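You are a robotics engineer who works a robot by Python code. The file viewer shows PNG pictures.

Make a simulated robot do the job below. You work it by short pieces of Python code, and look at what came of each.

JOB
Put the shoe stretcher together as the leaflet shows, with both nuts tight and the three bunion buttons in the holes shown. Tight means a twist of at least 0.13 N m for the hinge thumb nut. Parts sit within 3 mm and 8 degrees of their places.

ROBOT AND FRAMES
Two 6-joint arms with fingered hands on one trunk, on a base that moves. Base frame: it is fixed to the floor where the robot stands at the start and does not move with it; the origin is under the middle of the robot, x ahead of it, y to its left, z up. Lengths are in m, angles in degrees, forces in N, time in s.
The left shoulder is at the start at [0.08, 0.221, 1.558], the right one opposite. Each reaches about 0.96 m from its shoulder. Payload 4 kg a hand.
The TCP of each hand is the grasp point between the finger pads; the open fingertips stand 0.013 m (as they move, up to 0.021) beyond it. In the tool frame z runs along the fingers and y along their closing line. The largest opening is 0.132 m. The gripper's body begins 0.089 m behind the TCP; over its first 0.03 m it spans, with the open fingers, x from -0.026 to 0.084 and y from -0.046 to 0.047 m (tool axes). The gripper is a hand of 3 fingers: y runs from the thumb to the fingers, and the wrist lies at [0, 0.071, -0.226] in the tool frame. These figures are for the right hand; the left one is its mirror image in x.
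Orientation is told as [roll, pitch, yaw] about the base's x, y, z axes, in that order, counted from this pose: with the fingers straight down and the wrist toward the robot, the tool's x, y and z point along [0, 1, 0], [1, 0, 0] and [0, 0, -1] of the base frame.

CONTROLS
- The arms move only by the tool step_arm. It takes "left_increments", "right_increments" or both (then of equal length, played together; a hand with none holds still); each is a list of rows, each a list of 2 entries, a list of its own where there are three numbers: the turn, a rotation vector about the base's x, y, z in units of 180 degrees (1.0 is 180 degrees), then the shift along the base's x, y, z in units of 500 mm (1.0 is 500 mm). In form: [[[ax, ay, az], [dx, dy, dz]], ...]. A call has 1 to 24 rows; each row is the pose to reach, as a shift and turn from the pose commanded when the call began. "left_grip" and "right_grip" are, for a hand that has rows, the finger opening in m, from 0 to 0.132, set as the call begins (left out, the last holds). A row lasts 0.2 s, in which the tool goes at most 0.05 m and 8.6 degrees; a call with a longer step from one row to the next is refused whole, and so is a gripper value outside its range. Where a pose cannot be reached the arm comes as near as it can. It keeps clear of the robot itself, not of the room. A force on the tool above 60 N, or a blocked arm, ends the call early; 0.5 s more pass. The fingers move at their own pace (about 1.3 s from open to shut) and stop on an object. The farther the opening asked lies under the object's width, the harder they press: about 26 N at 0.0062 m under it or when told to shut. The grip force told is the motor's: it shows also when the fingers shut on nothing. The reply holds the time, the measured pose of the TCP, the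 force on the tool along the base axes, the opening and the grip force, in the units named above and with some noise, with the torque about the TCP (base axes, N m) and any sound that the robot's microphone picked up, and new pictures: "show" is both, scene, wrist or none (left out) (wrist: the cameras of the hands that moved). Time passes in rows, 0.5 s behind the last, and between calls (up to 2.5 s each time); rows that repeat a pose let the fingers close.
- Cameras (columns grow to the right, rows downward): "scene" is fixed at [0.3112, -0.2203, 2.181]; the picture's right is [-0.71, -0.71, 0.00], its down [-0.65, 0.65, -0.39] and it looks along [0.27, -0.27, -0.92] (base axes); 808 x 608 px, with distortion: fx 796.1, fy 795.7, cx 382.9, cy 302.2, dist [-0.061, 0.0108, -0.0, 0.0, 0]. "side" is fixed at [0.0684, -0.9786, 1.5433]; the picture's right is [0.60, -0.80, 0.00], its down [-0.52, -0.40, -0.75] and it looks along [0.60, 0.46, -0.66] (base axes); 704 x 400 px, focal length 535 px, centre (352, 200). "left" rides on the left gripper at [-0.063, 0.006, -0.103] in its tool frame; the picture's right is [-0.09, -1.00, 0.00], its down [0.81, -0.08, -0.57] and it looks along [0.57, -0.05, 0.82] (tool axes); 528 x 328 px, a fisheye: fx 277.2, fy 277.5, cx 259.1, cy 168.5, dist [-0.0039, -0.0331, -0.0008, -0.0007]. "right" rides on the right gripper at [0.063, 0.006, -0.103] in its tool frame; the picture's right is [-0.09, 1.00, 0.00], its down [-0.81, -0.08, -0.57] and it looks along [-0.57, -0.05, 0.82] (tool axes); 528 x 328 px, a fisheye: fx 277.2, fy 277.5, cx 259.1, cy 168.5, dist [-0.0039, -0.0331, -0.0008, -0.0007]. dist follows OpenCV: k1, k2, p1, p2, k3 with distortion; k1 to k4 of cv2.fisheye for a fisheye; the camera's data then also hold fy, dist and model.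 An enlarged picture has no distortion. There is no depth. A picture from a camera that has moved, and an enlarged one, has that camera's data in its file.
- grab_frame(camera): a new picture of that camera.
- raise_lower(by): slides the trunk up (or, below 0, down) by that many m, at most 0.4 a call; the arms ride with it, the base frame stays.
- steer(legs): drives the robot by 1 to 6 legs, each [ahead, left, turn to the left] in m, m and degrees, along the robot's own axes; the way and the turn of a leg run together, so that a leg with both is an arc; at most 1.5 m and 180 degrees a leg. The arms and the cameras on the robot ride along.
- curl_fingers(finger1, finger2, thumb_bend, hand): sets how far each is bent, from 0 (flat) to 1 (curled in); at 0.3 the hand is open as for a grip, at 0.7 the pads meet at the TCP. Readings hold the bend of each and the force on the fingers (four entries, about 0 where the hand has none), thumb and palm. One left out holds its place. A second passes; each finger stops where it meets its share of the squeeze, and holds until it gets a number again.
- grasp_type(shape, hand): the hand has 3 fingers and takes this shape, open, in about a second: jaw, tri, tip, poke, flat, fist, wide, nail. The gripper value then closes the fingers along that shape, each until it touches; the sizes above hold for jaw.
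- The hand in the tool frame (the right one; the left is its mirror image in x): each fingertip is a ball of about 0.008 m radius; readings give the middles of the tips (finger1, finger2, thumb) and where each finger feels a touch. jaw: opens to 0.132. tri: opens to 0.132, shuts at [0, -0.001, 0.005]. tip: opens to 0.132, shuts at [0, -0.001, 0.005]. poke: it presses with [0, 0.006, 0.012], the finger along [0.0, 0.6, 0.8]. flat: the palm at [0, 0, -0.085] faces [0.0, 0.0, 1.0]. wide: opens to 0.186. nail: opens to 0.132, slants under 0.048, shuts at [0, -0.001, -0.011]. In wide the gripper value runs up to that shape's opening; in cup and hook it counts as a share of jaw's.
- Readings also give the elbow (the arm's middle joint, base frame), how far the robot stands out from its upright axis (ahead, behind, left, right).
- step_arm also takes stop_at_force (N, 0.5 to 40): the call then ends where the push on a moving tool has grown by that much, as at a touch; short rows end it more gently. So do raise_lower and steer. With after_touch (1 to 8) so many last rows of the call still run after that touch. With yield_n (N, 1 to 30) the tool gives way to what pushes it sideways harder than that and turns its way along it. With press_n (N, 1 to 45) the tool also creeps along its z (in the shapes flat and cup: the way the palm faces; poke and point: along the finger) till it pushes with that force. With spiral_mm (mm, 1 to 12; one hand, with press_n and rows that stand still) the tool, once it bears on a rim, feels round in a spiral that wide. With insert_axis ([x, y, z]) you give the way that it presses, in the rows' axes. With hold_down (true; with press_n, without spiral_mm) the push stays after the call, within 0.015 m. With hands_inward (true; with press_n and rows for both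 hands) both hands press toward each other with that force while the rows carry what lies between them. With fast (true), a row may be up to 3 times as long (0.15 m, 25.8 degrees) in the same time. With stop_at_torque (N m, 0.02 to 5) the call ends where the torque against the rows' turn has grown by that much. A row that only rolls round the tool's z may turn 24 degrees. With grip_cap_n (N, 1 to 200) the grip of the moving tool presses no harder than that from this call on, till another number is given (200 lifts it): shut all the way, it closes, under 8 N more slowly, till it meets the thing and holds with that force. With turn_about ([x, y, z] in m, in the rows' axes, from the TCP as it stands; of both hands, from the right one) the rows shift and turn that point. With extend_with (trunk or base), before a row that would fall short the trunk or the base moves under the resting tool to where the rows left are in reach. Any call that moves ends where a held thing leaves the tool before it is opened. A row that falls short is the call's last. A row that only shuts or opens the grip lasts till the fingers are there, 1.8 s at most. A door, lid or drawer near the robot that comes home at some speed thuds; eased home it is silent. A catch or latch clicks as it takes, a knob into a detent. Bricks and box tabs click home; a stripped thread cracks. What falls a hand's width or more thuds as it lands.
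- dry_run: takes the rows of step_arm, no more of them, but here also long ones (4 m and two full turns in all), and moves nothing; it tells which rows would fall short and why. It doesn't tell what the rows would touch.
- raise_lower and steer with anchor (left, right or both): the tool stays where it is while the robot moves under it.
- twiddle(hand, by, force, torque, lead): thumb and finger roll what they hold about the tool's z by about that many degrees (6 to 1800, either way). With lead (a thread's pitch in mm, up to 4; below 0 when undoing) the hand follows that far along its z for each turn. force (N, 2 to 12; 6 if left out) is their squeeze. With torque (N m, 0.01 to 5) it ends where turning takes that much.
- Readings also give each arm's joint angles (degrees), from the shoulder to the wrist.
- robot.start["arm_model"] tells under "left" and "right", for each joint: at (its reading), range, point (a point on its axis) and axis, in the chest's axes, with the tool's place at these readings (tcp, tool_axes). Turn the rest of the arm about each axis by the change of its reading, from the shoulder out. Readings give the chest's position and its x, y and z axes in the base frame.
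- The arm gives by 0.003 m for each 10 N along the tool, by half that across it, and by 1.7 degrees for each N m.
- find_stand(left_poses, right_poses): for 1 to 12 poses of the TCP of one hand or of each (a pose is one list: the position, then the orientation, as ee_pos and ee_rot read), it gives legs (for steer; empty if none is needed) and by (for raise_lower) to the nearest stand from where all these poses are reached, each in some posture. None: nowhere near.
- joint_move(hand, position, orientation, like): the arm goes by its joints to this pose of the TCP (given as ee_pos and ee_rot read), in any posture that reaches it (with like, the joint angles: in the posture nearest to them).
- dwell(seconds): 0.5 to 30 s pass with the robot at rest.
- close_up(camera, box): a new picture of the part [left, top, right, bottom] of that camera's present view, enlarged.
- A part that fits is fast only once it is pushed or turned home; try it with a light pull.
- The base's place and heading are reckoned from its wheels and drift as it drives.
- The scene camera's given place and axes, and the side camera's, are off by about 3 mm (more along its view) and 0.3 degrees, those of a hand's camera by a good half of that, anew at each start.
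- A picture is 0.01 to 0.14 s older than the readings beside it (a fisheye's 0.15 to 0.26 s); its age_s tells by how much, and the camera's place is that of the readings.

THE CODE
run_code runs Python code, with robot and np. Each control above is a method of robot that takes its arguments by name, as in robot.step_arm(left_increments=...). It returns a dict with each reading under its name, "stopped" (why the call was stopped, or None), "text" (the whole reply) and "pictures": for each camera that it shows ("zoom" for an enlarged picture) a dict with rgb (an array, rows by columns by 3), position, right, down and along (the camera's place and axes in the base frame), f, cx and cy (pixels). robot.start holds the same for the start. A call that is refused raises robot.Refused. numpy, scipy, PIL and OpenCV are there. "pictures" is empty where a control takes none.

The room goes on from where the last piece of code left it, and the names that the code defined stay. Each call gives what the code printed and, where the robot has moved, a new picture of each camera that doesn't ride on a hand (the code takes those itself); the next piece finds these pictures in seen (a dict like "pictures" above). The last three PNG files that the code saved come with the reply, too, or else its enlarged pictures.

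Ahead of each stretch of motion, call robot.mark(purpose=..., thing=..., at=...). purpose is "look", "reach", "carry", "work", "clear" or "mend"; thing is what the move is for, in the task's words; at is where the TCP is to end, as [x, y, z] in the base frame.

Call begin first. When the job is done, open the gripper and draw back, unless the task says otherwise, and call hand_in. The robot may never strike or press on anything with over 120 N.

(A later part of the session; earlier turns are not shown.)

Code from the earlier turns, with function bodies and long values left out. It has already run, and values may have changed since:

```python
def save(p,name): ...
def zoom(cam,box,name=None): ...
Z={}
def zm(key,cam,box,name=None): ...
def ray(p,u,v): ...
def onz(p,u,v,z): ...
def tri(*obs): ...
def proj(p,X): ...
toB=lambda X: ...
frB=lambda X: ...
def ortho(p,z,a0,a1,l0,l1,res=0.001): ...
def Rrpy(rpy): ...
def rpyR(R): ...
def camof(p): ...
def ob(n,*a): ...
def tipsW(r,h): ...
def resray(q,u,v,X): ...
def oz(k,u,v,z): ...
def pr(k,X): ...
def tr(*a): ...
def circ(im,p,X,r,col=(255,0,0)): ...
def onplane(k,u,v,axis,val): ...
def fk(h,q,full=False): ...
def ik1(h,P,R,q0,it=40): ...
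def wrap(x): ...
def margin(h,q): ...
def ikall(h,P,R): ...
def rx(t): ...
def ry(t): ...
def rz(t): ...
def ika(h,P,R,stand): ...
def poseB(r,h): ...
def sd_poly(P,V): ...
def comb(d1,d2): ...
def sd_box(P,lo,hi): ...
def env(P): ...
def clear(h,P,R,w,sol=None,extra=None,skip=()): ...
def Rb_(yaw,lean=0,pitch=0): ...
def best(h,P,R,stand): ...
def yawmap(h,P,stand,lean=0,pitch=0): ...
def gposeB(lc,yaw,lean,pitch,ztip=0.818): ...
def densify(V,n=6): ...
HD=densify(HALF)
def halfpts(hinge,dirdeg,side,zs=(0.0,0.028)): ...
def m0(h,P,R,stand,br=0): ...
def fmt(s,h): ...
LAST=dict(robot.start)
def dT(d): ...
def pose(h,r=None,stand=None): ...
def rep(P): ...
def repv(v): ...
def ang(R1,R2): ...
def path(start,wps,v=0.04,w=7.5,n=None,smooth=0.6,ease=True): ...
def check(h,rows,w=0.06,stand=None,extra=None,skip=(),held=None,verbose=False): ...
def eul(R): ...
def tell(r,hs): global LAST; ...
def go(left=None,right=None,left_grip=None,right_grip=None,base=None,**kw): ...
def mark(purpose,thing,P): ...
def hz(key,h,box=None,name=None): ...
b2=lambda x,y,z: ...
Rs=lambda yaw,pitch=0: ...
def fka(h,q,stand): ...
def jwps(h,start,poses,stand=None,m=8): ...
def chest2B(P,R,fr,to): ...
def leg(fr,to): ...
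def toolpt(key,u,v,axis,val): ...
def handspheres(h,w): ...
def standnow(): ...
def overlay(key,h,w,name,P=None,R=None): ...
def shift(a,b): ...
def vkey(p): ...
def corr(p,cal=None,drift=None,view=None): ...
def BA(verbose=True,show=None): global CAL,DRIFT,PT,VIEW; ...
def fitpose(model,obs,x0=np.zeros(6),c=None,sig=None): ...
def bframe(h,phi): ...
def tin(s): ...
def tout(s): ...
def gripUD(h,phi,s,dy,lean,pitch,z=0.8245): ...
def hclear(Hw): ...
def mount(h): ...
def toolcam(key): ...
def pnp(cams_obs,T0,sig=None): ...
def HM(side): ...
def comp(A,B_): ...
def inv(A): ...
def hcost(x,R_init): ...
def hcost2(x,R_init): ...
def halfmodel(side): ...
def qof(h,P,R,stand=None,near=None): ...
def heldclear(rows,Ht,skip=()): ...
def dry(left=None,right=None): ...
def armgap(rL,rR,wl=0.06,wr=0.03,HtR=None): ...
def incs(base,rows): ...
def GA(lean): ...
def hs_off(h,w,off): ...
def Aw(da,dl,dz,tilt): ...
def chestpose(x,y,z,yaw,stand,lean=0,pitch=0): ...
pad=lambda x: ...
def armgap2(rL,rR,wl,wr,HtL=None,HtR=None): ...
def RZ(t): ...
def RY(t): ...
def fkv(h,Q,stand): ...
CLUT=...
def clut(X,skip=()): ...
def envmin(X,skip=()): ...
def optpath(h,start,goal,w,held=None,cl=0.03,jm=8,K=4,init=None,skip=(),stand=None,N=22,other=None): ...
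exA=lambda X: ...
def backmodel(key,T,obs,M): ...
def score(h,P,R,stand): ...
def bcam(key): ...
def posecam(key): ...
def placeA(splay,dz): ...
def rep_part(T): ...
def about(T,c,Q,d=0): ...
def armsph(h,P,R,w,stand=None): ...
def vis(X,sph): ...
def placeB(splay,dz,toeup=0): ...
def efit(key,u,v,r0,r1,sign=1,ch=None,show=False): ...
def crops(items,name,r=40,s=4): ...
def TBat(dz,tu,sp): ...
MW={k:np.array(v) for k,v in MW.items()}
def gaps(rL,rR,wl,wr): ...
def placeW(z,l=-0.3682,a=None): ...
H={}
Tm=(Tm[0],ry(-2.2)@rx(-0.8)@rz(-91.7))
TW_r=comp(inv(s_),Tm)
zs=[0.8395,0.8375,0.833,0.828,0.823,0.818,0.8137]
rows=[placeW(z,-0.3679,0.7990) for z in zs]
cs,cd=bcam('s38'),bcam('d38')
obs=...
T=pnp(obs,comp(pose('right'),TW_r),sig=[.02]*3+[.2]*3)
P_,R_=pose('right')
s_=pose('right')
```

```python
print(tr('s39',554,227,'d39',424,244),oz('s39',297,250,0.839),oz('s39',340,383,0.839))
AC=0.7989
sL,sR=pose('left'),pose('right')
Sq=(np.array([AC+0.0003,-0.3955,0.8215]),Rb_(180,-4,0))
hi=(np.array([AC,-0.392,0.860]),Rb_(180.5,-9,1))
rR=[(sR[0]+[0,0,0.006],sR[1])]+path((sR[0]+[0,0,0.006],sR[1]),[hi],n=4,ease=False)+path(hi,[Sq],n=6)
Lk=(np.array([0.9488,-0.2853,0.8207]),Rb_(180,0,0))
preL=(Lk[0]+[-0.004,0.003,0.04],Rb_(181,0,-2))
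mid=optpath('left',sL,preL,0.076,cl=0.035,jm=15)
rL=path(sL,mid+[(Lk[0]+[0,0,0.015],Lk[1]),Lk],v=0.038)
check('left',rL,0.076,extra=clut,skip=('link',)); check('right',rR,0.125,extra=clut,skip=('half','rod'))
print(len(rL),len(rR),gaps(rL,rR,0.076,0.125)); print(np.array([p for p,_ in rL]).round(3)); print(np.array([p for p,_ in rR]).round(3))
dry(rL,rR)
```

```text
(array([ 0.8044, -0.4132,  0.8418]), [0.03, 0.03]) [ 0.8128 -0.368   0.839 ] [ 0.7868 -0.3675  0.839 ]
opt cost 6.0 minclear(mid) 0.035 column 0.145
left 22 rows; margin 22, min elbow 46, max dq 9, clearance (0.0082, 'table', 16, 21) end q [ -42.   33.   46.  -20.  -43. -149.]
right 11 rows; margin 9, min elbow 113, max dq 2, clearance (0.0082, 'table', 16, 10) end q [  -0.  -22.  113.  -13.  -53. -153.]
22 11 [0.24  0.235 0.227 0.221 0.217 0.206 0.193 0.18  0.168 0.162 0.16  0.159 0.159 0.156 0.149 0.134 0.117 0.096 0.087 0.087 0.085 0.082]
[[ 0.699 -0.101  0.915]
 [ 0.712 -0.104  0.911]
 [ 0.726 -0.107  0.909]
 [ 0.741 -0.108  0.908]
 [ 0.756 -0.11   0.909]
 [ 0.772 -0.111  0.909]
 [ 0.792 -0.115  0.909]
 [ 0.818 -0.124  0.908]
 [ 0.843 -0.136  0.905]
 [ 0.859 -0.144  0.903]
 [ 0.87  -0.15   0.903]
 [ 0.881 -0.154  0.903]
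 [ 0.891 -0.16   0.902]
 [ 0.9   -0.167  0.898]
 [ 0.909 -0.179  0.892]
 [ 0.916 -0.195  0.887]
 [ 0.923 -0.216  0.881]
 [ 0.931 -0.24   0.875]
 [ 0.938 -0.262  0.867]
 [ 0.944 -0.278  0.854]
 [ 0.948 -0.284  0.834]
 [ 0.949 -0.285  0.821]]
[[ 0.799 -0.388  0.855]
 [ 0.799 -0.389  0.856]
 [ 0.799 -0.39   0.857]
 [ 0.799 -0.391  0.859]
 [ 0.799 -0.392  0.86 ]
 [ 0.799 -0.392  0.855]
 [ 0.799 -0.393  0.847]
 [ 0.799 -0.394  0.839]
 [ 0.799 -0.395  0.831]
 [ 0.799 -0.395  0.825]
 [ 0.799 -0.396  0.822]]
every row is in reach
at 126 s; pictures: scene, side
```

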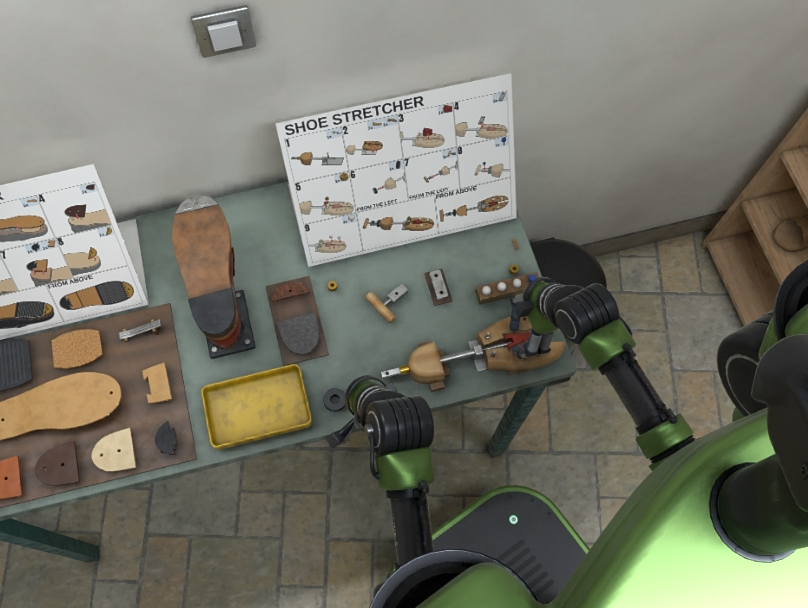

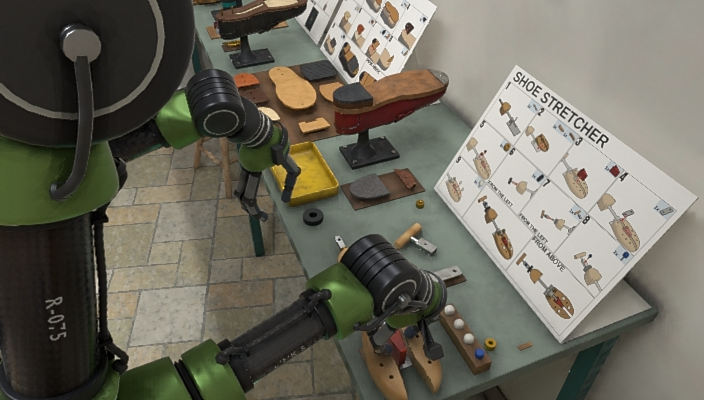

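```python
rL=path(sL,[(np.array([0.83,-0.20,0.912]),Rb_(193,1,-2)),(Lk[0]+[-0.012,0.008,0.048],Rb_(182,0,-1)),(Lk[0]+[0,0,0.015],Lk[1]),Lk],v=0.036)
check('left',rL,0.076,extra=clut,skip=('link',)); print(gaps(rL,rR,0.076,0.125)); print(np.array([p for p,_ in rL]).round(3))
zm('s39b','scene',[500,325,535,352],'a.png'); zm('d39b','side',[380,325,420,372],'b.png')
Tw=(np.array([AC,-0.3675,0.802]),rz(-90))
for k in ('s39b','d39b'): print({m:np.round(pr(k,Tw[0]+Tw[1]@v)[0]).tolist() for m,v in MW.items()})
```

```text
left 12 rows; margin 21, min elbow 46, max dq 11, clearance (0.0082, 'table', 16, 11) end q [ -42.   33.   46.  -20.  -43. -149.]
[0.223 0.194 0.168 0.144 0.123 0.109 0.098 0.088 0.087 0.089 0.085 0.082]
[[ 0.706 -0.109  0.917]
 [ 0.734 -0.129  0.916]
 [ 0.761 -0.149  0.915]
 [ 0.788 -0.169  0.914]
 [ 0.815 -0.189  0.912]
 [ 0.842 -0.209  0.906]
 [ 0.868 -0.228  0.897]
 [ 0.894 -0.246  0.886]
 [ 0.919 -0.265  0.874]
 [ 0.939 -0.278  0.855]
 [ 0.946 -0.284  0.833]
 [ 0.949 -0.285  0.821]]
{'bR': [209.0, 255.0], 'bL': [276.0, 449.0], 'tR': [583.0, 225.0], 'tL': [610.0, 301.0], 'sR': [230.0, 316.0], 'sL': [254.0, 387.0], 'dR': [325.0, 293.0], 'dL': [349.0, 363.0], 'uR': [534.0, 329.0], 'uL': [560.0, 404.0], 'vR': [168.0, 359.0], 'vL': [233.0, 549.0]}
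{'bR': [330.0, 9.0], 'bL': [202.0, 54.0], 'tR': [401.0, 220.0], 'tL': [350.0, 239.0], 'sR': [289.0, 23.0], 'sL': [243.0, 39.0], 'dR': [318.0, 75.0], 'dL': [271.0, 91.0], 'uR': [388.0, 335.0], 'uL': [338.0, 354.0], 'vR': [319.0, 126.0], 'vL': [195.0, 170.0]}
at 126 s; pictures: a.png, b.png
```

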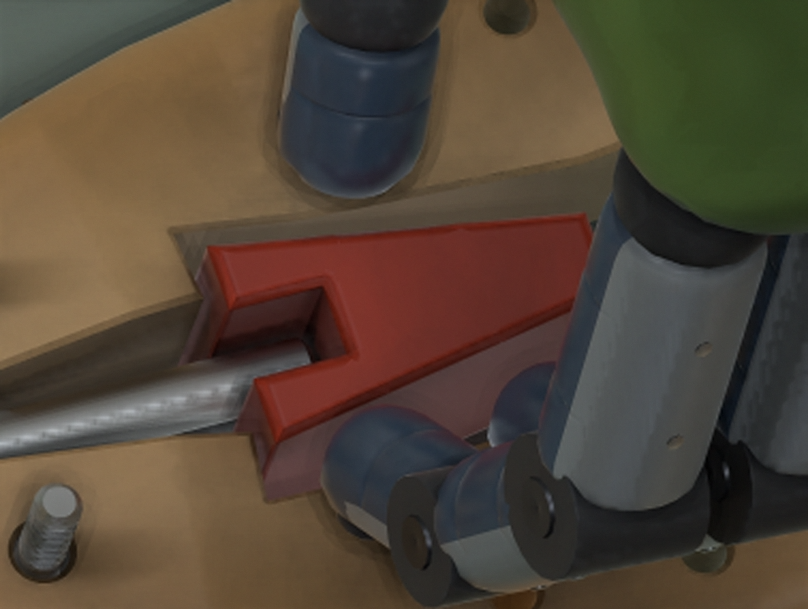

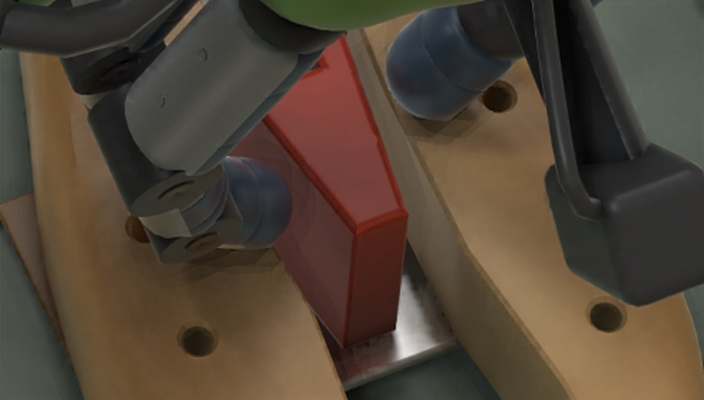

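```python
rL=path(sL,[(np.array([0.83,-0.20,0.912]),Rb_(193,1,-2)),(Lk[0]+[-0.012,0.008,0.048],Rb_(182,0,-1)),(Lk[0]+[0,0,0.018],Lk[1]),(Lk[0]+[0,0,0.001],Lk[1])],v=0.036,n=13,smooth=0.45)
rR=[(sR[0]+[0,0,0.006],sR[1])]+path((sR[0]+[0,0,0.006],sR[1]),[hi],n=5,ease=False)+path(hi,[Sq],n=7)
print(np.array([p for p,_ in rL]).round(3)[-5:])
mark('reach','toe halves (to close them on the wedge) and link',Sq[0])
r=go(left=rL,right=rR,left_grip=0.078,right_grip=0.125,base={'left':sL,'right':sR})
hz('r40','right',None,'a.png'); hz('l40c','left',[130,40,400,260],'b.png'); zm('d40','side',[335,255,485,400],'c.png')
print(LAST['left_fingertips'],LAST['right_fingertips'])
```

```text
[[ 0.901 -0.251  0.883]
 [ 0.924 -0.268  0.873]
 [ 0.941 -0.28   0.854]
 [ 0.947 -0.284  0.834]
 [ 0.949 -0.285  0.822]]
left t=130.1 [ 0.9496 -0.2863  0.8238] yaw -179.6 lean 0.3 pitch -0.0 F [0.1 0.3 0. ] M [-0.02  0.05  0.01] w 0.0787 g 0.1 ff [0.0, 0.0, 0.1, 0.0, 0.0, 0.0] q [-42.2, 31.1, 0.0, 50.1, -19.6, -44.8, -148.8]
right t=130.1 [ 0.8005 -0.3954  0.8206] yaw -179.9 lean -4.7 pitch -0.0 F [ 0.5 -0.4 -0.4] M [-0.01  0.03  0.  ] w 0.1249 g 0.0 ff [0.1, 0.0, 0.0, 0.0, 0.0, 0.0] q [0.0, -23.2, 0.0, 113.6, -12.6, -51.8, -153.2]
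  > left joints allow a turn about the tool's z of: [10.0, -50.0]
  > right joints allow a turn about the tool's z of: [80.0, -10.0]
[[-0.0128, 0.0467, 0.0057], [0.012, 0.0471, 0.0053], [0.0, -0.0476, 0.0042]] [[0.0124, 0.0716, 0.0048], [-0.0117, 0.0709, 0.0047], [0.0008, -0.0723, 0.0044]]
at 130 s; pictures: scene, side, a.png, b.png, c.png
```

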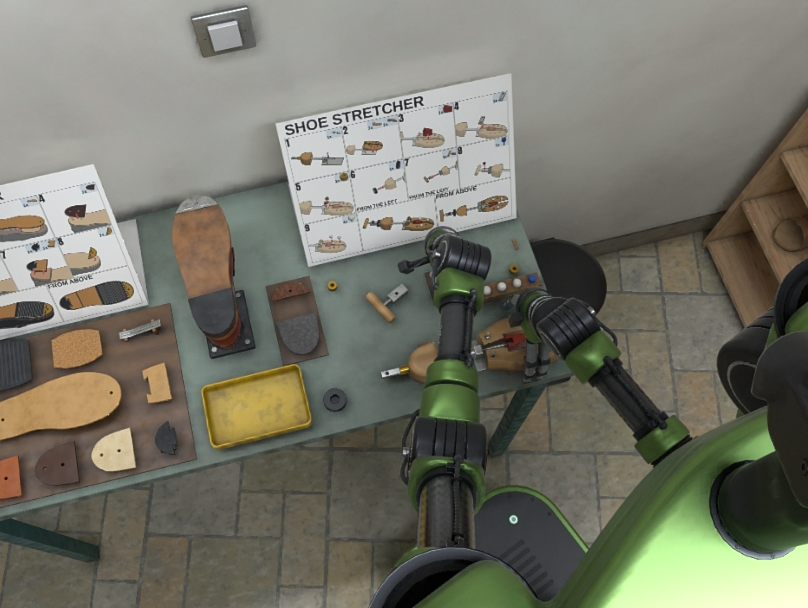

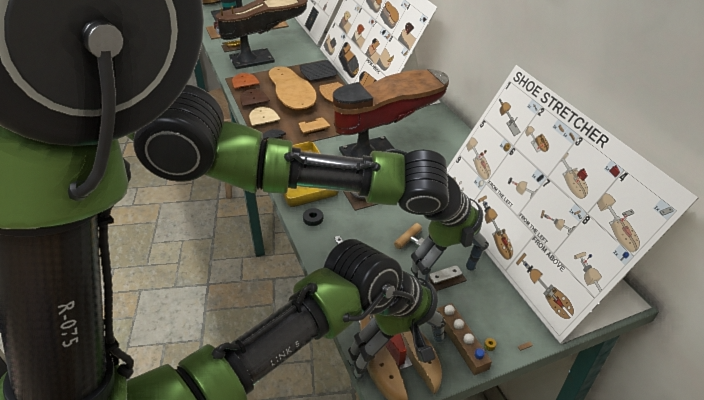

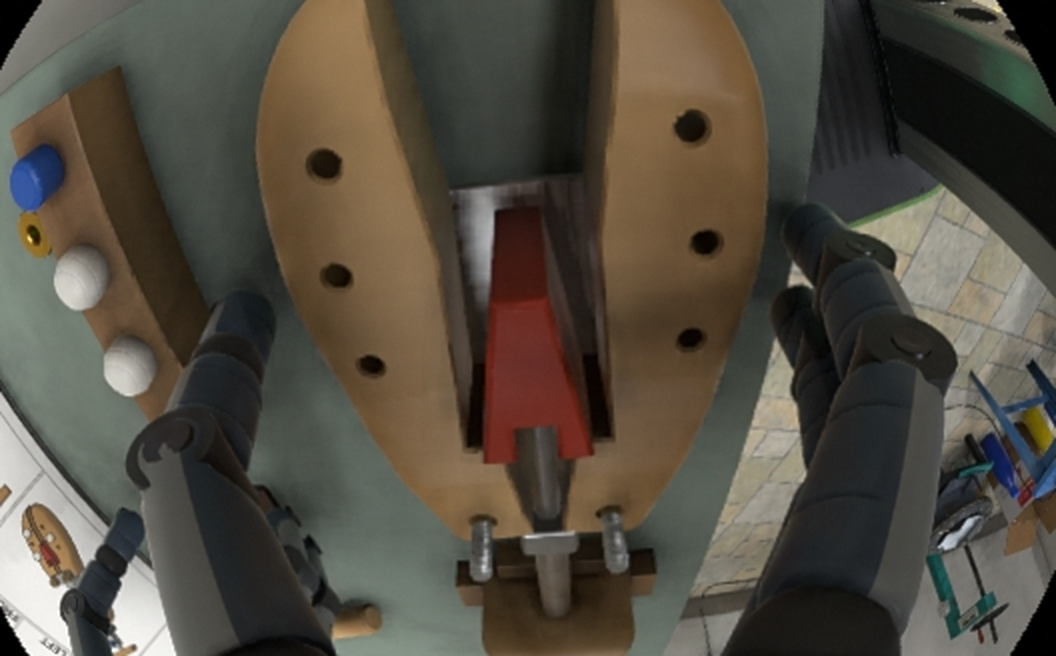

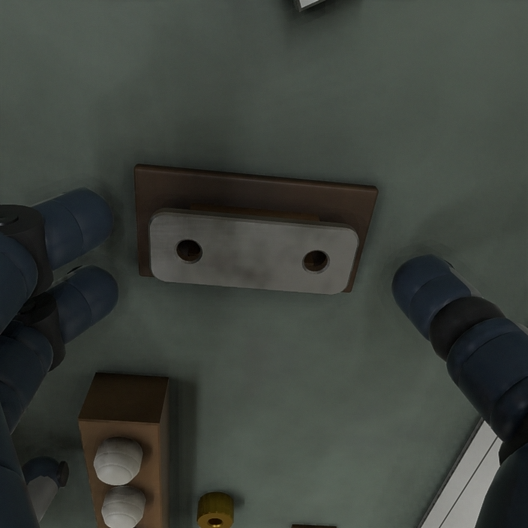

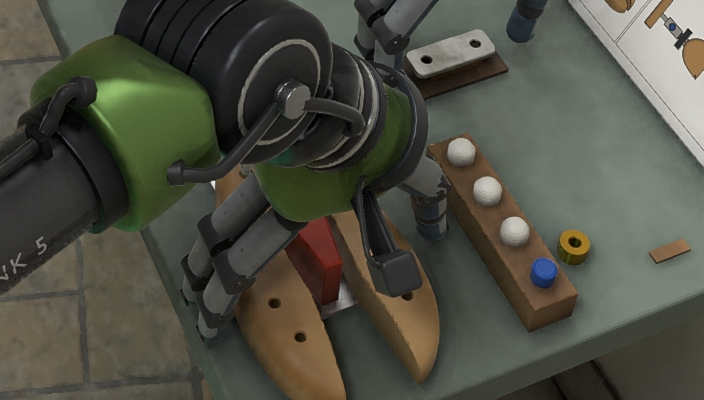

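```python
def handfix(key,items,sig=0.003,rs=0.004):
    "true hand pose (bench) from landmarks seen by its camera: items=[(X,u,v)]"
    h=Z[key]['cam']; P0=pose(h,Z[key]['r'],Z[key]['stand']); ct=toolcam(key); X0=P0[0]
    Ti=pnp([(ct,np.array(X)-X0,u,v) for X,u,v in items],(np.zeros(3),P0[1].T),sig=[sig]*3+[rs]*3)
    P,R=inv(Ti); P=P+X0; print(h,'hand at',P,eul(R),'reading',P0[0],eul(P0[1]),'diff',((P-P0[0])*1000).round(1)); return P,R
LF,LN=np.array([0.9668,-0.2853,0.8173]),np.array([0.9308,-0.2852,0.8173])
print(efit('l40c',189,250,9,17),efit('l40c',316,260,9,17))
bp=[tr('lk2',240,138,'lk',517,130)[0],oz('lk2',240,138,0.804),oz('lk2',366,541,0.804)]
c1=tr('lk2',364,538,'lk',205,202); c2=tr('lk2',590,483,'lk',288,325); c3=tr('lk2',464,85,'lk',587,222); print(c1,c2,c3)
hL=handfix('l40c',[(LN,189,250),(LF,316,260),(toB(PT['b1']),118,462),(toB(PT['nut2']),216,521),(c1[0],135,165),(oz('lk2',240,138,c1[0][2]),378,187)])
print(comp(inv(hL),((LF+LN)/2,np.eye(3)))[0])
hR=handfix('r40',[(H['A1'],371/2,365/2),(H['A2'],336/2,276/2),(H['A3'],324/2,164/2),(H['B1'],691/2,338/2),(H['B2'],706/2,241/2),(H['B3'],692/2,126/2)])
```

```text
(189.0, 250.7, 22.1, 26.7, 0.26) (315.0, 260.4, 20.3, 25.0, 0.16)
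(array([ 0.9144, -0.2676,  0.8022]), [0.14, 0.14]) (array([ 0.9141, -0.3031,  0.8032]), [0.05, 0.05]) (array([ 0.9828, -0.3032,  0.8041]), [0.08, 0.08])
pnp rms 0.24 mm, sd [0.1 0.1 0.2] [0.2 0.1 0.1]
left hand at [ 0.9496 -0.2877  0.826 ] yaw -180.0 lean 0.4 pitch -0.6 reading [ 0.9496 -0.2863  0.8238] yaw -179.6 lean 0.3 pitch -0.0 diff [-0.1 -1.3  2.2]
[-0.0025  0.0009  0.0087]
pnp rms 0.10 mm, sd [0.1 0.1 0.2] [0.2 0.2 0.1]
right hand at [ 0.8012 -0.3966  0.8208] yaw -180.0 lean -4.6 pitch 0.1 reading [ 0.8005 -0.3954  0.8206] yaw -179.9 lean -4.7 pitch -0.0 diff [ 0.7 -1.2  0.2]
at 130 s; pictures: none, as the robot has not moved
```

```python
sL,sR=pose('left'),pose('right')
gL=(sL[0]+[-0.0002,0.0024,-0.0054],sL[1]); gR=(sR[0]+[-0.0019,0,0],sR[1])
mark('work','toe halves (close them on the wedge)',gR[0])
r=go(left=[(sL[0]+(gL[0]-sL[0])*f,sL[1]) for f in (0.3,0.6,0.85,1,1)],right=[gR]*5,right_grip=0.0885,grip_cap_n=6,base={'left':sL,'right':sR})
hz('r41','right',None,'a.png'); hz('l41c','left',[130,40,400,260],'b.png'); zm('s41','scene',[465,305,565,380],'c.png')
print(LAST['left_fingertips'],LAST['right_fingertips'])
```

```text
left t=131.6 [ 0.9479 -0.2847  0.8197] yaw -179.6 lean 0.3 pitch -0.0 F [ 0.6 -0.5 -0.4] M [-0.04  0.02  0.  ] w 0.0787 g 0.0 ff [0.0, 0.1, 0.0, 0.0, 0.0, 0.1] q [-42.0, 31.2, 0.0, 49.1, -19.8, -43.8, -148.6]
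right t=131.6 [ 0.7974 -0.394   0.8203] yaw -179.9 lean -4.7 pitch -0.0 F [-0.3 -0.6 -0.1] M [-0.04 -0.03 -0.01] w 0.0902 g 0.0 ff [0.1, 0.0, 0.0, 0.0, 0.0, 0.0] q [-0.3, -23.5, 0.0, 113.7, -12.9, -51.7, -152.7]
  > left joints allow a turn about the tool's z of: [10.0, -50.0]
  > right joints allow a turn about the tool's z of: [90.0, -10.0]
[[-0.0128, 0.0467, 0.0057], [0.012, 0.0471, 0.0053], [0.0, -0.0476, 0.0042]] [[0.0113, 0.0524, 0.0057], [-0.0116, 0.0527, 0.0069], [0.0001, -0.0544, 0.0047]]
at 132 s; pictures: scene, side, a.png, b.png, c.png
```

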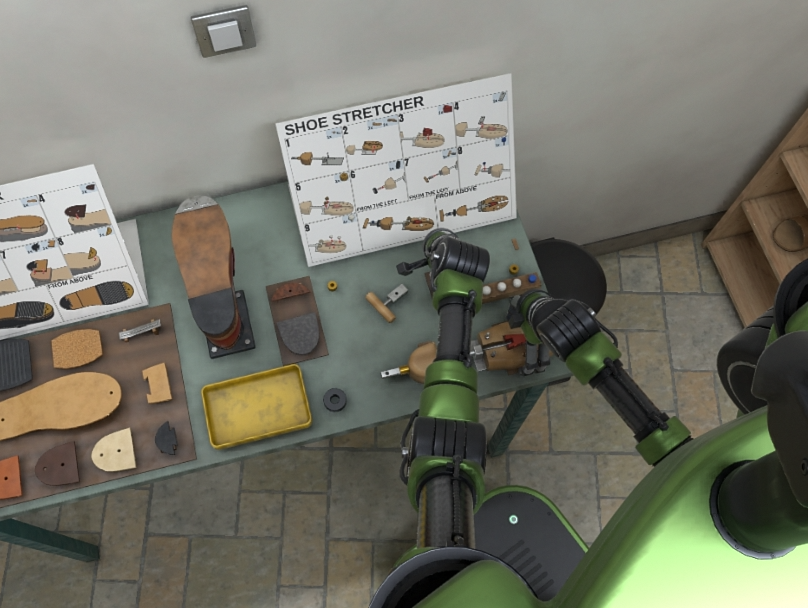

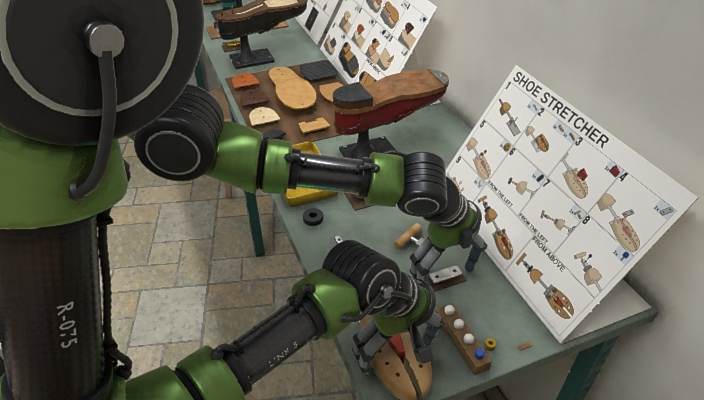

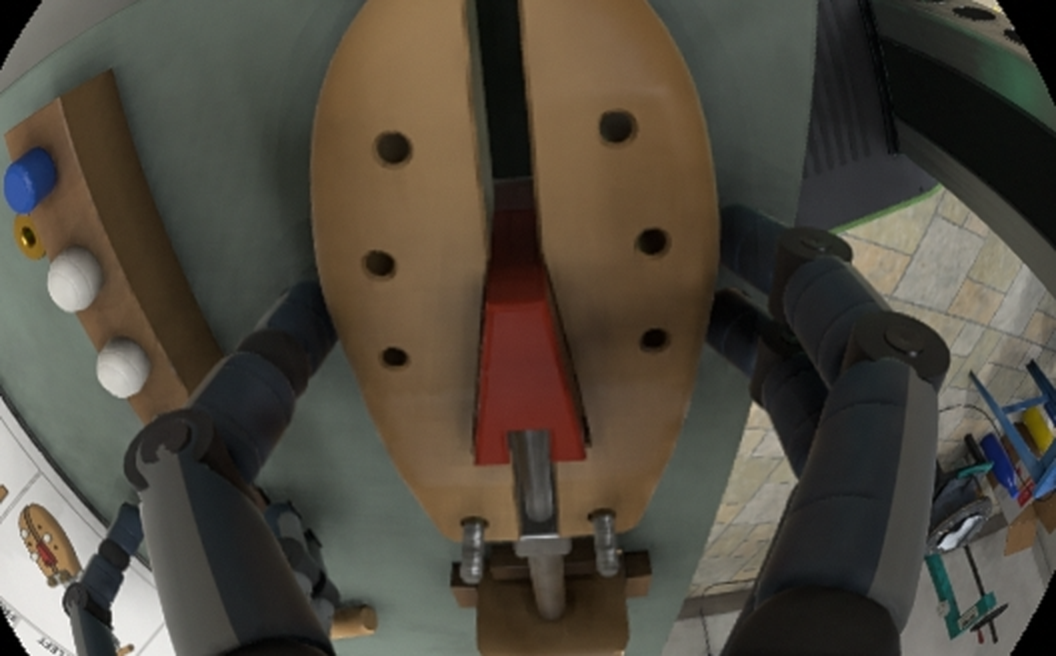

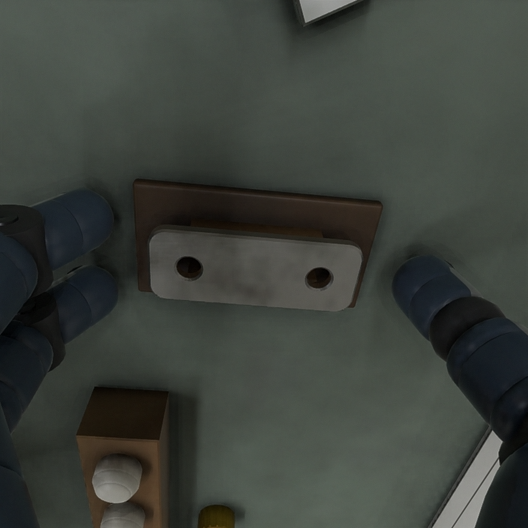

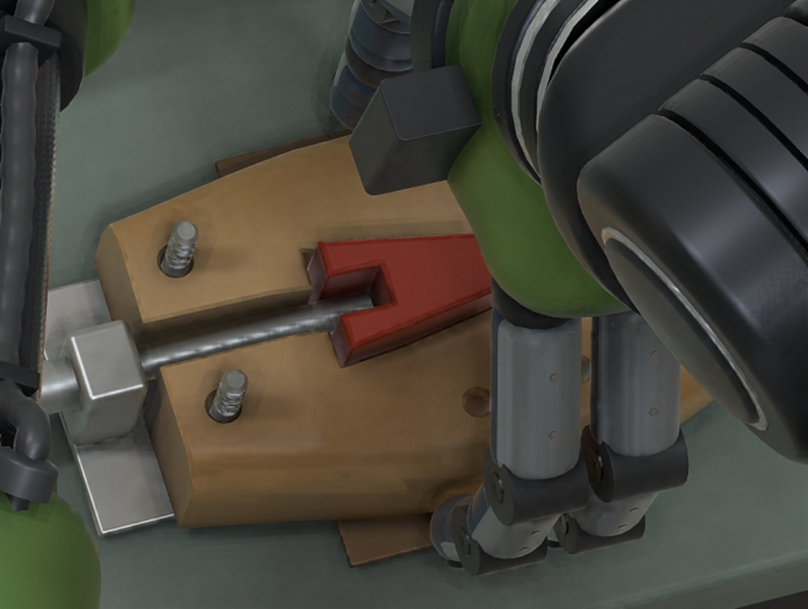

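```python
def handray(key,Ph,u,v,z):
    o,d=ray(toolcam(key),u,v); o=Ph[0]+Ph[1]@o; d=Ph[1]@d; return o+d*(z-o[2])/d[2]
Ph=(hR[0]+[-0.0019,0,0],hR[1])
for k,(u,v) in {'A1':(394,357),'A2':(379,264),'A3':(393,148),'B1':(654,339),'B2':(653,241),'B3':(617,127)}.items():
    X=handray('r41',Ph,u/2,v/2,0.8306); print(k,X,round((X[0]-AC)*1000,1))
print('B1 scene',oz('s41',477,401,0.8308)[0]-AC,'studs',oz('s41',184,232,0.8558),oz('s41',234,381,0.8556))
hL=handfix('l41c',[(LN,189,268),(LF,319,278),(toB(PT['b1']),117,478),(c1[0],134,181),(oz('lk2',240,138,c1[0][2]),383,202)])
print(comp(inv(hL),((LF+LN)/2,np.eye(3)))[0])
```

```text
A1 [ 0.8271 -0.3928  0.8306] 28.2
A2 [ 0.8244 -0.4167  0.8306] 25.5
A3 [ 0.8167 -0.4397  0.8306] 17.8
B1 [ 0.7703 -0.3922  0.8306] -28.6
B2 [ 0.7717 -0.4166  0.8306] -27.2
B3 [ 0.7785 -0.4396  0.8306] -20.4
B1 scene -0.028868282072413987 studs [ 0.8169 -0.3357  0.8558] [ 0.7808 -0.3358  0.8556]
pnp rms 0.16 mm, sd [0.1 0.1 0.2] [0.2 0.2 0.1]
left hand at [ 0.949  -0.2852  0.8209] yaw -179.9 lean 0.1 pitch -0.3 reading [ 0.9479 -0.2847  0.8197] yaw -179.6 lean 0.3 pitch -0.0 diff [ 1.1 -0.5  1.2]
[0.0001 0.0002 0.0036]
at 132 s; pictures: none, as the robot has not moved
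```

```python
sL,sR=pose('left'),pose('right')
mark('reach','link plate',sL[0])
r=go(left=[(sL[0]+[0.0003,0,-0.0003],sL[1])]*5,right=[sR]*5,left_grip=0.03,right_grip=0.108,grip_cap_n=10,base={'left':sL,'right':sR})
hz('l42c','left',[130,40,400,260],'a.png'); hz('r42c','right',[200,220,340,320],'b.png'); zm('d42','side',[400,235,490,300],'c.png')
print(LAST['left_fingertips'])
```

```text
left t=133.6 [ 0.9487 -0.2847  0.8186] yaw -179.6 lean 0.2 pitch 0.1 F [-1.7  0.6  0.5] M [-0.01  0.01 -0.03] w 0.0518 g 9.7 ff [6.1, 4.9, 0.0, 0.0, 9.6, 0.0] q [-42.0, 31.4, 0.0, 48.7, -19.8, -43.7, -148.5]
right t=133.6 [ 0.7974 -0.3941  0.8203] yaw -179.9 lean -4.7 pitch -0.0 F [0.2 0.6 0.4] M [-0.   -0.04  0.03] w 0.1091 g 0.2 ff [0.1, 0.0, 0.0, 0.1, 0.1, 0.1] q [-0.3, -23.5, 0.0, 113.7, -12.9, -51.7, -152.7]
  > left joints allow a turn about the tool's z of: [10.0, -50.0]
  > right joints allow a turn about the tool's z of: [90.0, -10.0]
[[-0.0119, 0.0348, 0.0052], [0.0126, 0.0348, 0.0051], [-0.0005, -0.0342, 0.0034]]
at 134 s; pictures: scene, side, a.png, b.png, c.png
```

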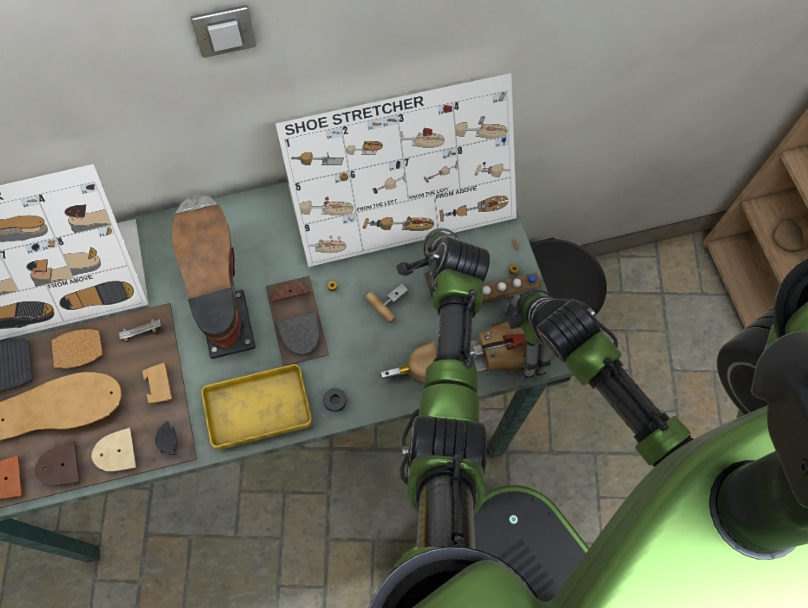

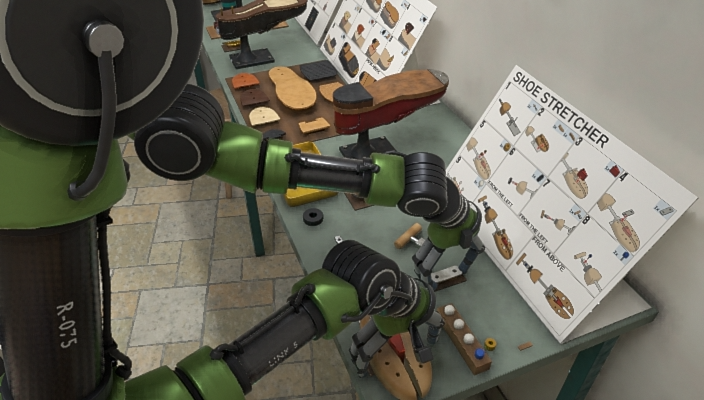

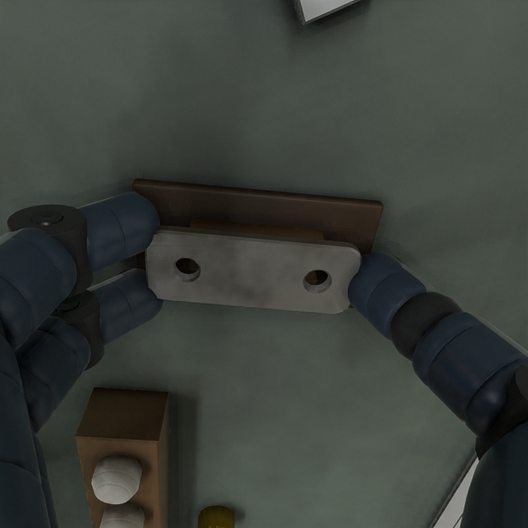

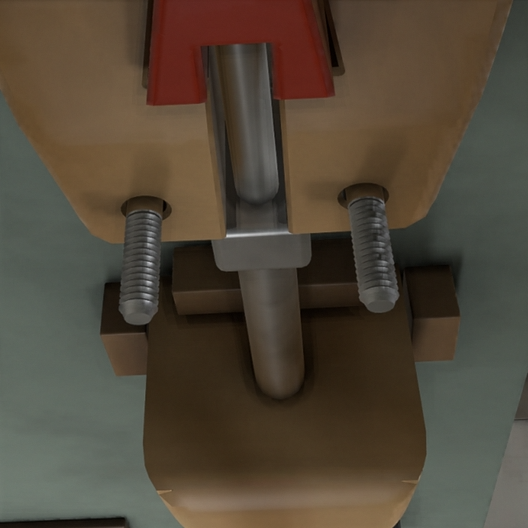

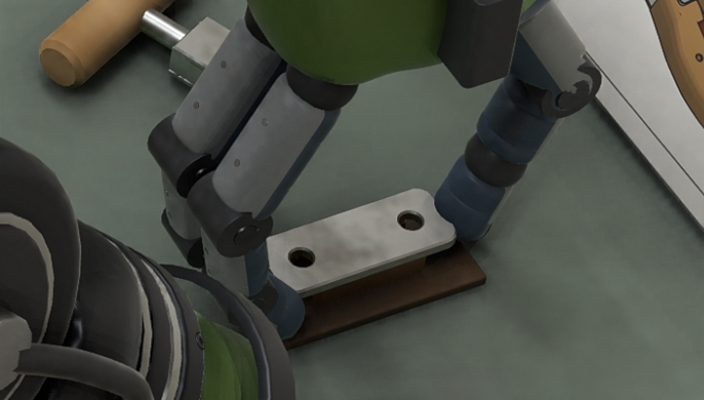

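```python
def toolray(key,u,v,axis,val):
    o,d=ray(toolcam(key),u,v); return o+d*(val-o[axis])/d[axis]
def lpose(key,uvN,uvF):
    # link holes in the tool frame from their known spacing, assuming the link lies square to z
    f=lambda z:np.linalg.norm(toolray(key,*uvN,2,z)-toolray(key,*uvF,2,z))-0.036
    from scipy.optimize import brentq
    z=brentq(f,-0.03,0.03); return toolray(key,*uvN,2,z),toolray(key,*uvF,2,z)
e1,e2=efit('l42c',188,269,9,17),efit('l42c',318,280,9,17); print(e1,e2,lpose('l42c',(188,269.5),(317.5,280.5)))
CLUT['half']=([0.752,-0.476,0.79],[0.846,-0.325,0.842]); CLUT.pop('wedge',None)
sL,sR=pose('left'),pose('right')
SF=np.array([0.8169,-0.3358,0.8558]); SN=np.array([0.7809,-0.3359,0.8556]); SM=(SF+SN)/2
hvL=(np.array([SM[0],SM[1],0.8665]),Rb_(180.3,0.2,0))
rL=path(sL,[(sL[0]+[0,0,0.02],sL[1]),(np.array([0.925,-0.293,0.872]),sL[1]),(np.array([0.83,-0.328,0.886]),hvL[1]),(hvL[0]+[0,0,0.014],hvL[1]),hvL],v=0.024,smooth=0.5)
pkR=(np.array([0.935,-0.51,0.885]),Rb_(125,-8,0))
rR=path(sR,[(sR[0]+[0,0,0.04],sR[1]),(np.array([0.83,-0.45,0.89]),Rb_(165,-8,0)),pkR],v=0.035,n=len(rL))
check('left',rL,0.052,extra=clut,skip=('link','studs','half')); check('right',rR,0.108,extra=clut,skip=('half','rod'))
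print(gaps(rL,rR,0.052,0.108)); print(np.hstack([np.array([p for p,_ in rL]),np.array([p for p,_ in rR])]).round(3))
sp=np.vstack([armsph('left',*hvL,0.052),armsph('right',*pkR,0.108)]); print(vis(SF+[0,0,0.007],sp),vis(SN+[0,0,0.007],sp))
dry(rL,rR)
```

```text
(187.4, 269.4, 22.2, 27.2, 0.34) (317.0, 281.2, 23.4, 28.8, 0.14) (array([0.0012, 0.0184, 0.0049]), array([ 0.0015, -0.0176,  0.0049]))
left 11 rows; margin 21, min elbow 50, max dq 7, clearance (0.0176, 'table', 28, 0) end q [ -55.   11.   87.  -23.  -65. -142.]
right 11 rows; margin 17, min elbow 104, max dq 5, clearance (0.0229, 'table', 16, 0) end q [  19.    1.  104.  -25.  -82. -123.]
[0.082 0.078 0.08  0.074 0.061 0.051 0.053 0.065 0.067 0.067 0.065]
[[ 0.948 -0.285  0.83   0.798 -0.395  0.836]
 [ 0.941 -0.288  0.849  0.803 -0.404  0.86 ]
 [ 0.928 -0.292  0.865  0.815 -0.424  0.876]
 [ 0.911 -0.298  0.874  0.83  -0.445  0.886]
 [ 0.891 -0.306  0.877  0.846 -0.459  0.889]
 [ 0.87  -0.313  0.88   0.863 -0.469  0.888]
 [ 0.85  -0.321  0.883  0.88  -0.479  0.888]
 [ 0.83  -0.327  0.885  0.898 -0.489  0.887]
 [ 0.81  -0.333  0.881  0.915 -0.499  0.886]
 [ 0.801 -0.335  0.873  0.928 -0.506  0.885]
 [ 0.799 -0.336  0.866  0.935 -0.51   0.885]]
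{'scene': -0.003, 'side': -0.018} {'scene': -0.007, 'side': -0.037}
every row is in reach
at 134 s; pictures: scene, side
```

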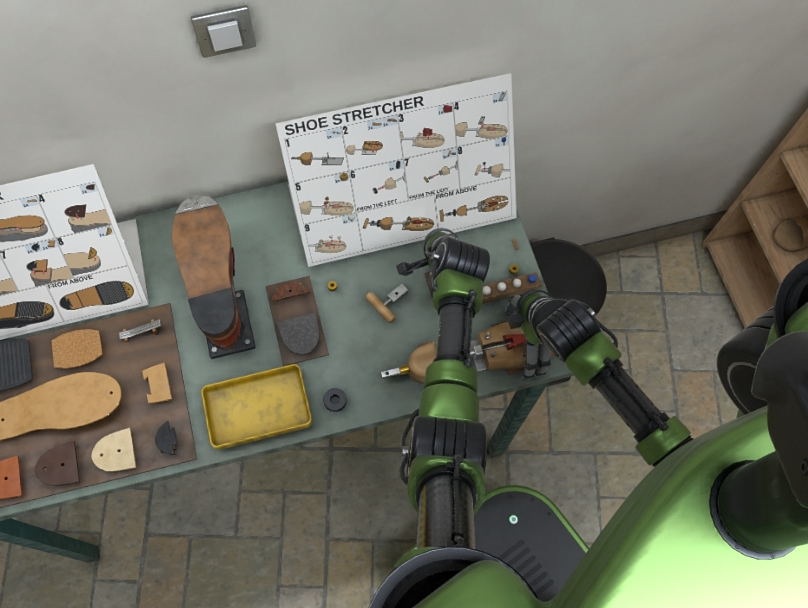

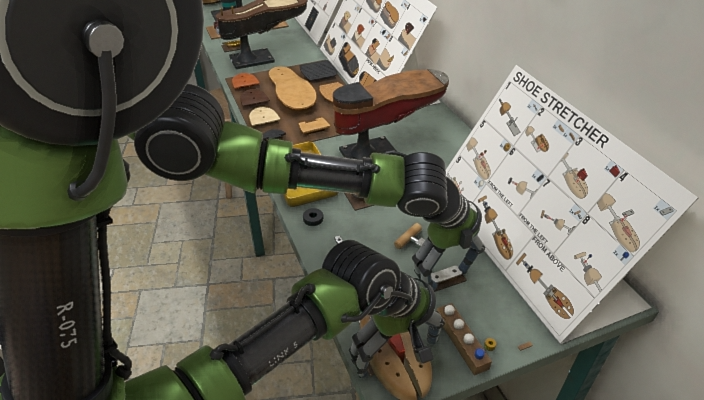

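```python
mark('carry','link plate',[SM[0],SM[1],0.848])
r=go(left=rL,right=rR,base={'left':sL,'right':sR})
hz('l43c','left',[150,40,380,260],'a.png'); zm('s43','scene',[465,315,535,380],'b.png'); hz('r43','right',None,'c.png')
print(LAST['left_fingertips'])
```

```text
left t=136.3 [ 0.8    -0.3349  0.8676] yaw -179.6 lean 0.3 pitch -0.0 F [ 0.3 -0.2 -1.2] M [-0.01  0.    0.  ] w 0.0518 g 9.8 ff [5.5, 4.9, 0.0, 0.0, 9.7, 0.1] q [-55.1, 10.4, 0.0, 88.1, -23.6, -65.6, -141.9]
right t=136.3 [ 0.9348 -0.5101  0.8847] yaw 125.2 lean -7.7 pitch 0.6 F [0.3 0.7 0.5] M [ 0.01 -0.    0.03] w 0.1091 g 0.0 ff [0.0, 0.1, 0.1, 0.0, 0.0, 0.1] q [19.0, 0.7, 0.0, 104.2, -25.7, -83.0, -123.6]
  > left joints allow a turn about the tool's z of: [20.0, -80.0]
  > right joints allow a turn about the tool's z of: [50.0, -40.0]
[[-0.0119, 0.0348, 0.0052], [0.0126, 0.0348, 0.0051], [-0.0005, -0.0342, 0.0034]]
at 136 s; pictures: scene, side, a.png, b.png, c.png
```

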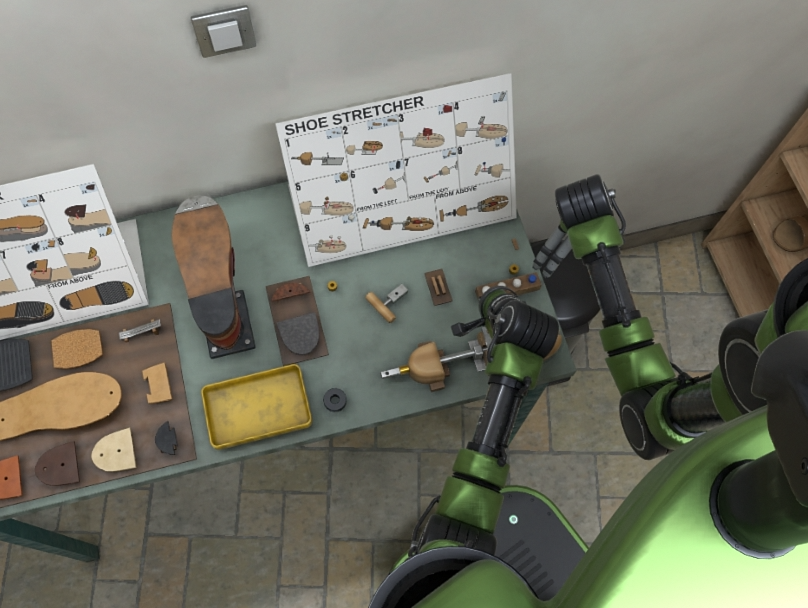

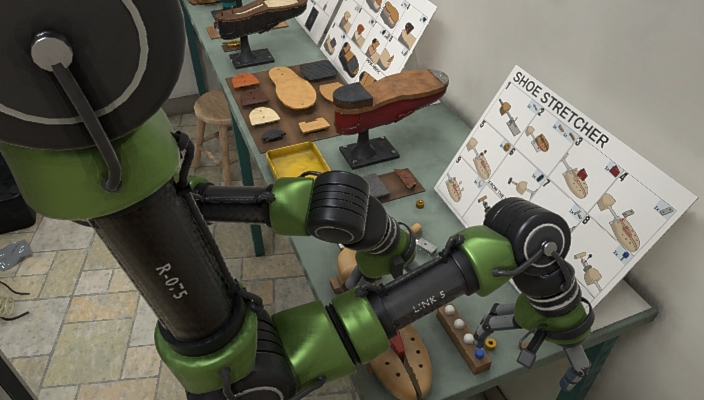

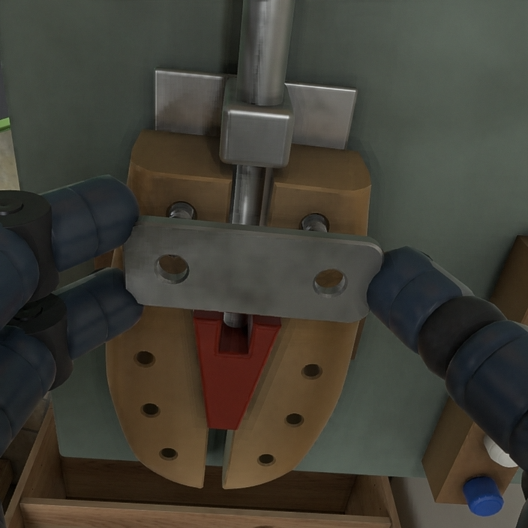

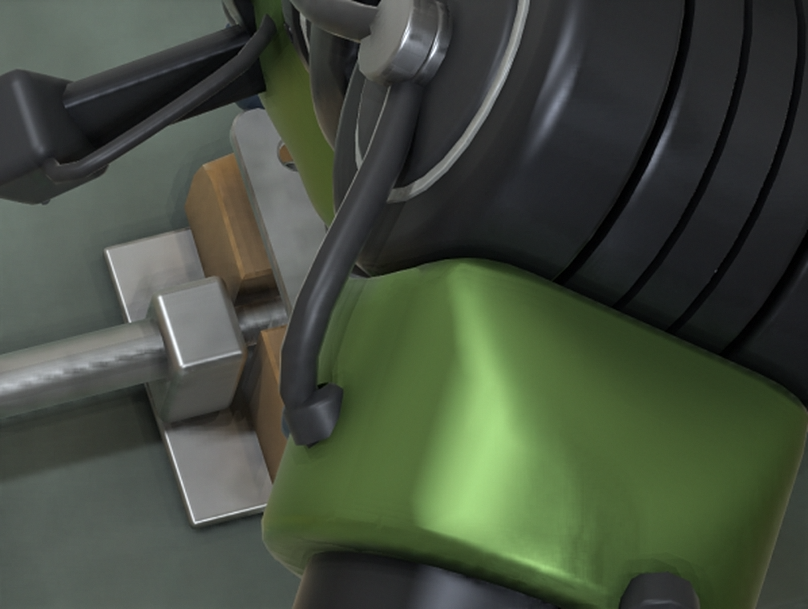

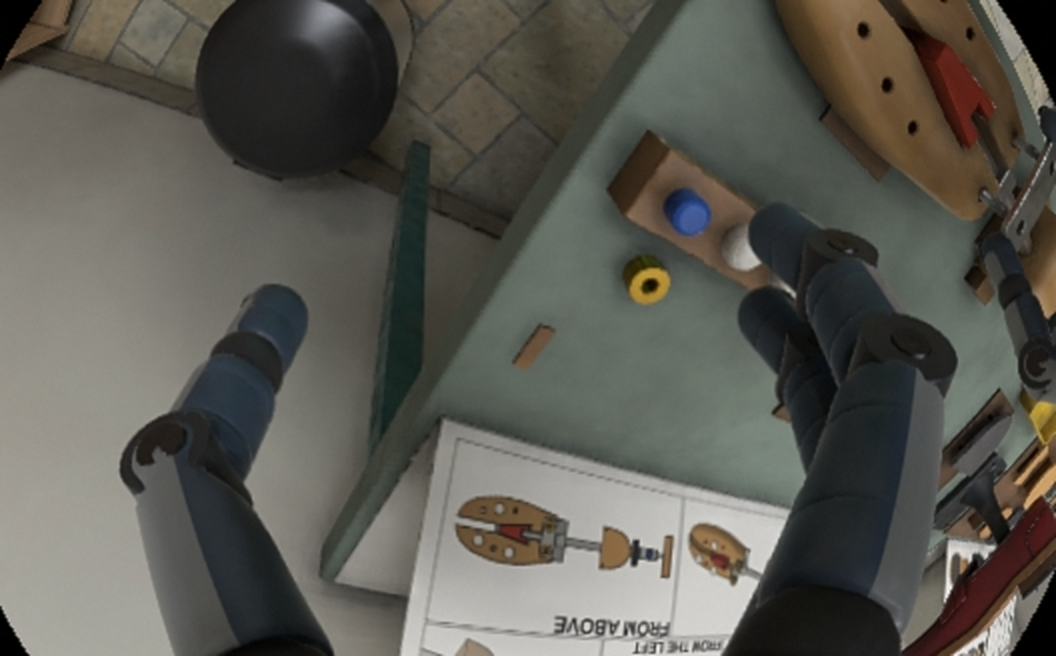

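```python
hz('l43d','left',[205,95,325,195],'a.png'); hz('r43c','right',[462,45,528,145],'b.png'); zm('s43b','scene',[478,322,502,346],'c.png')
```

```text
at 136 s; pictures: a.png, b.png, c.png
```

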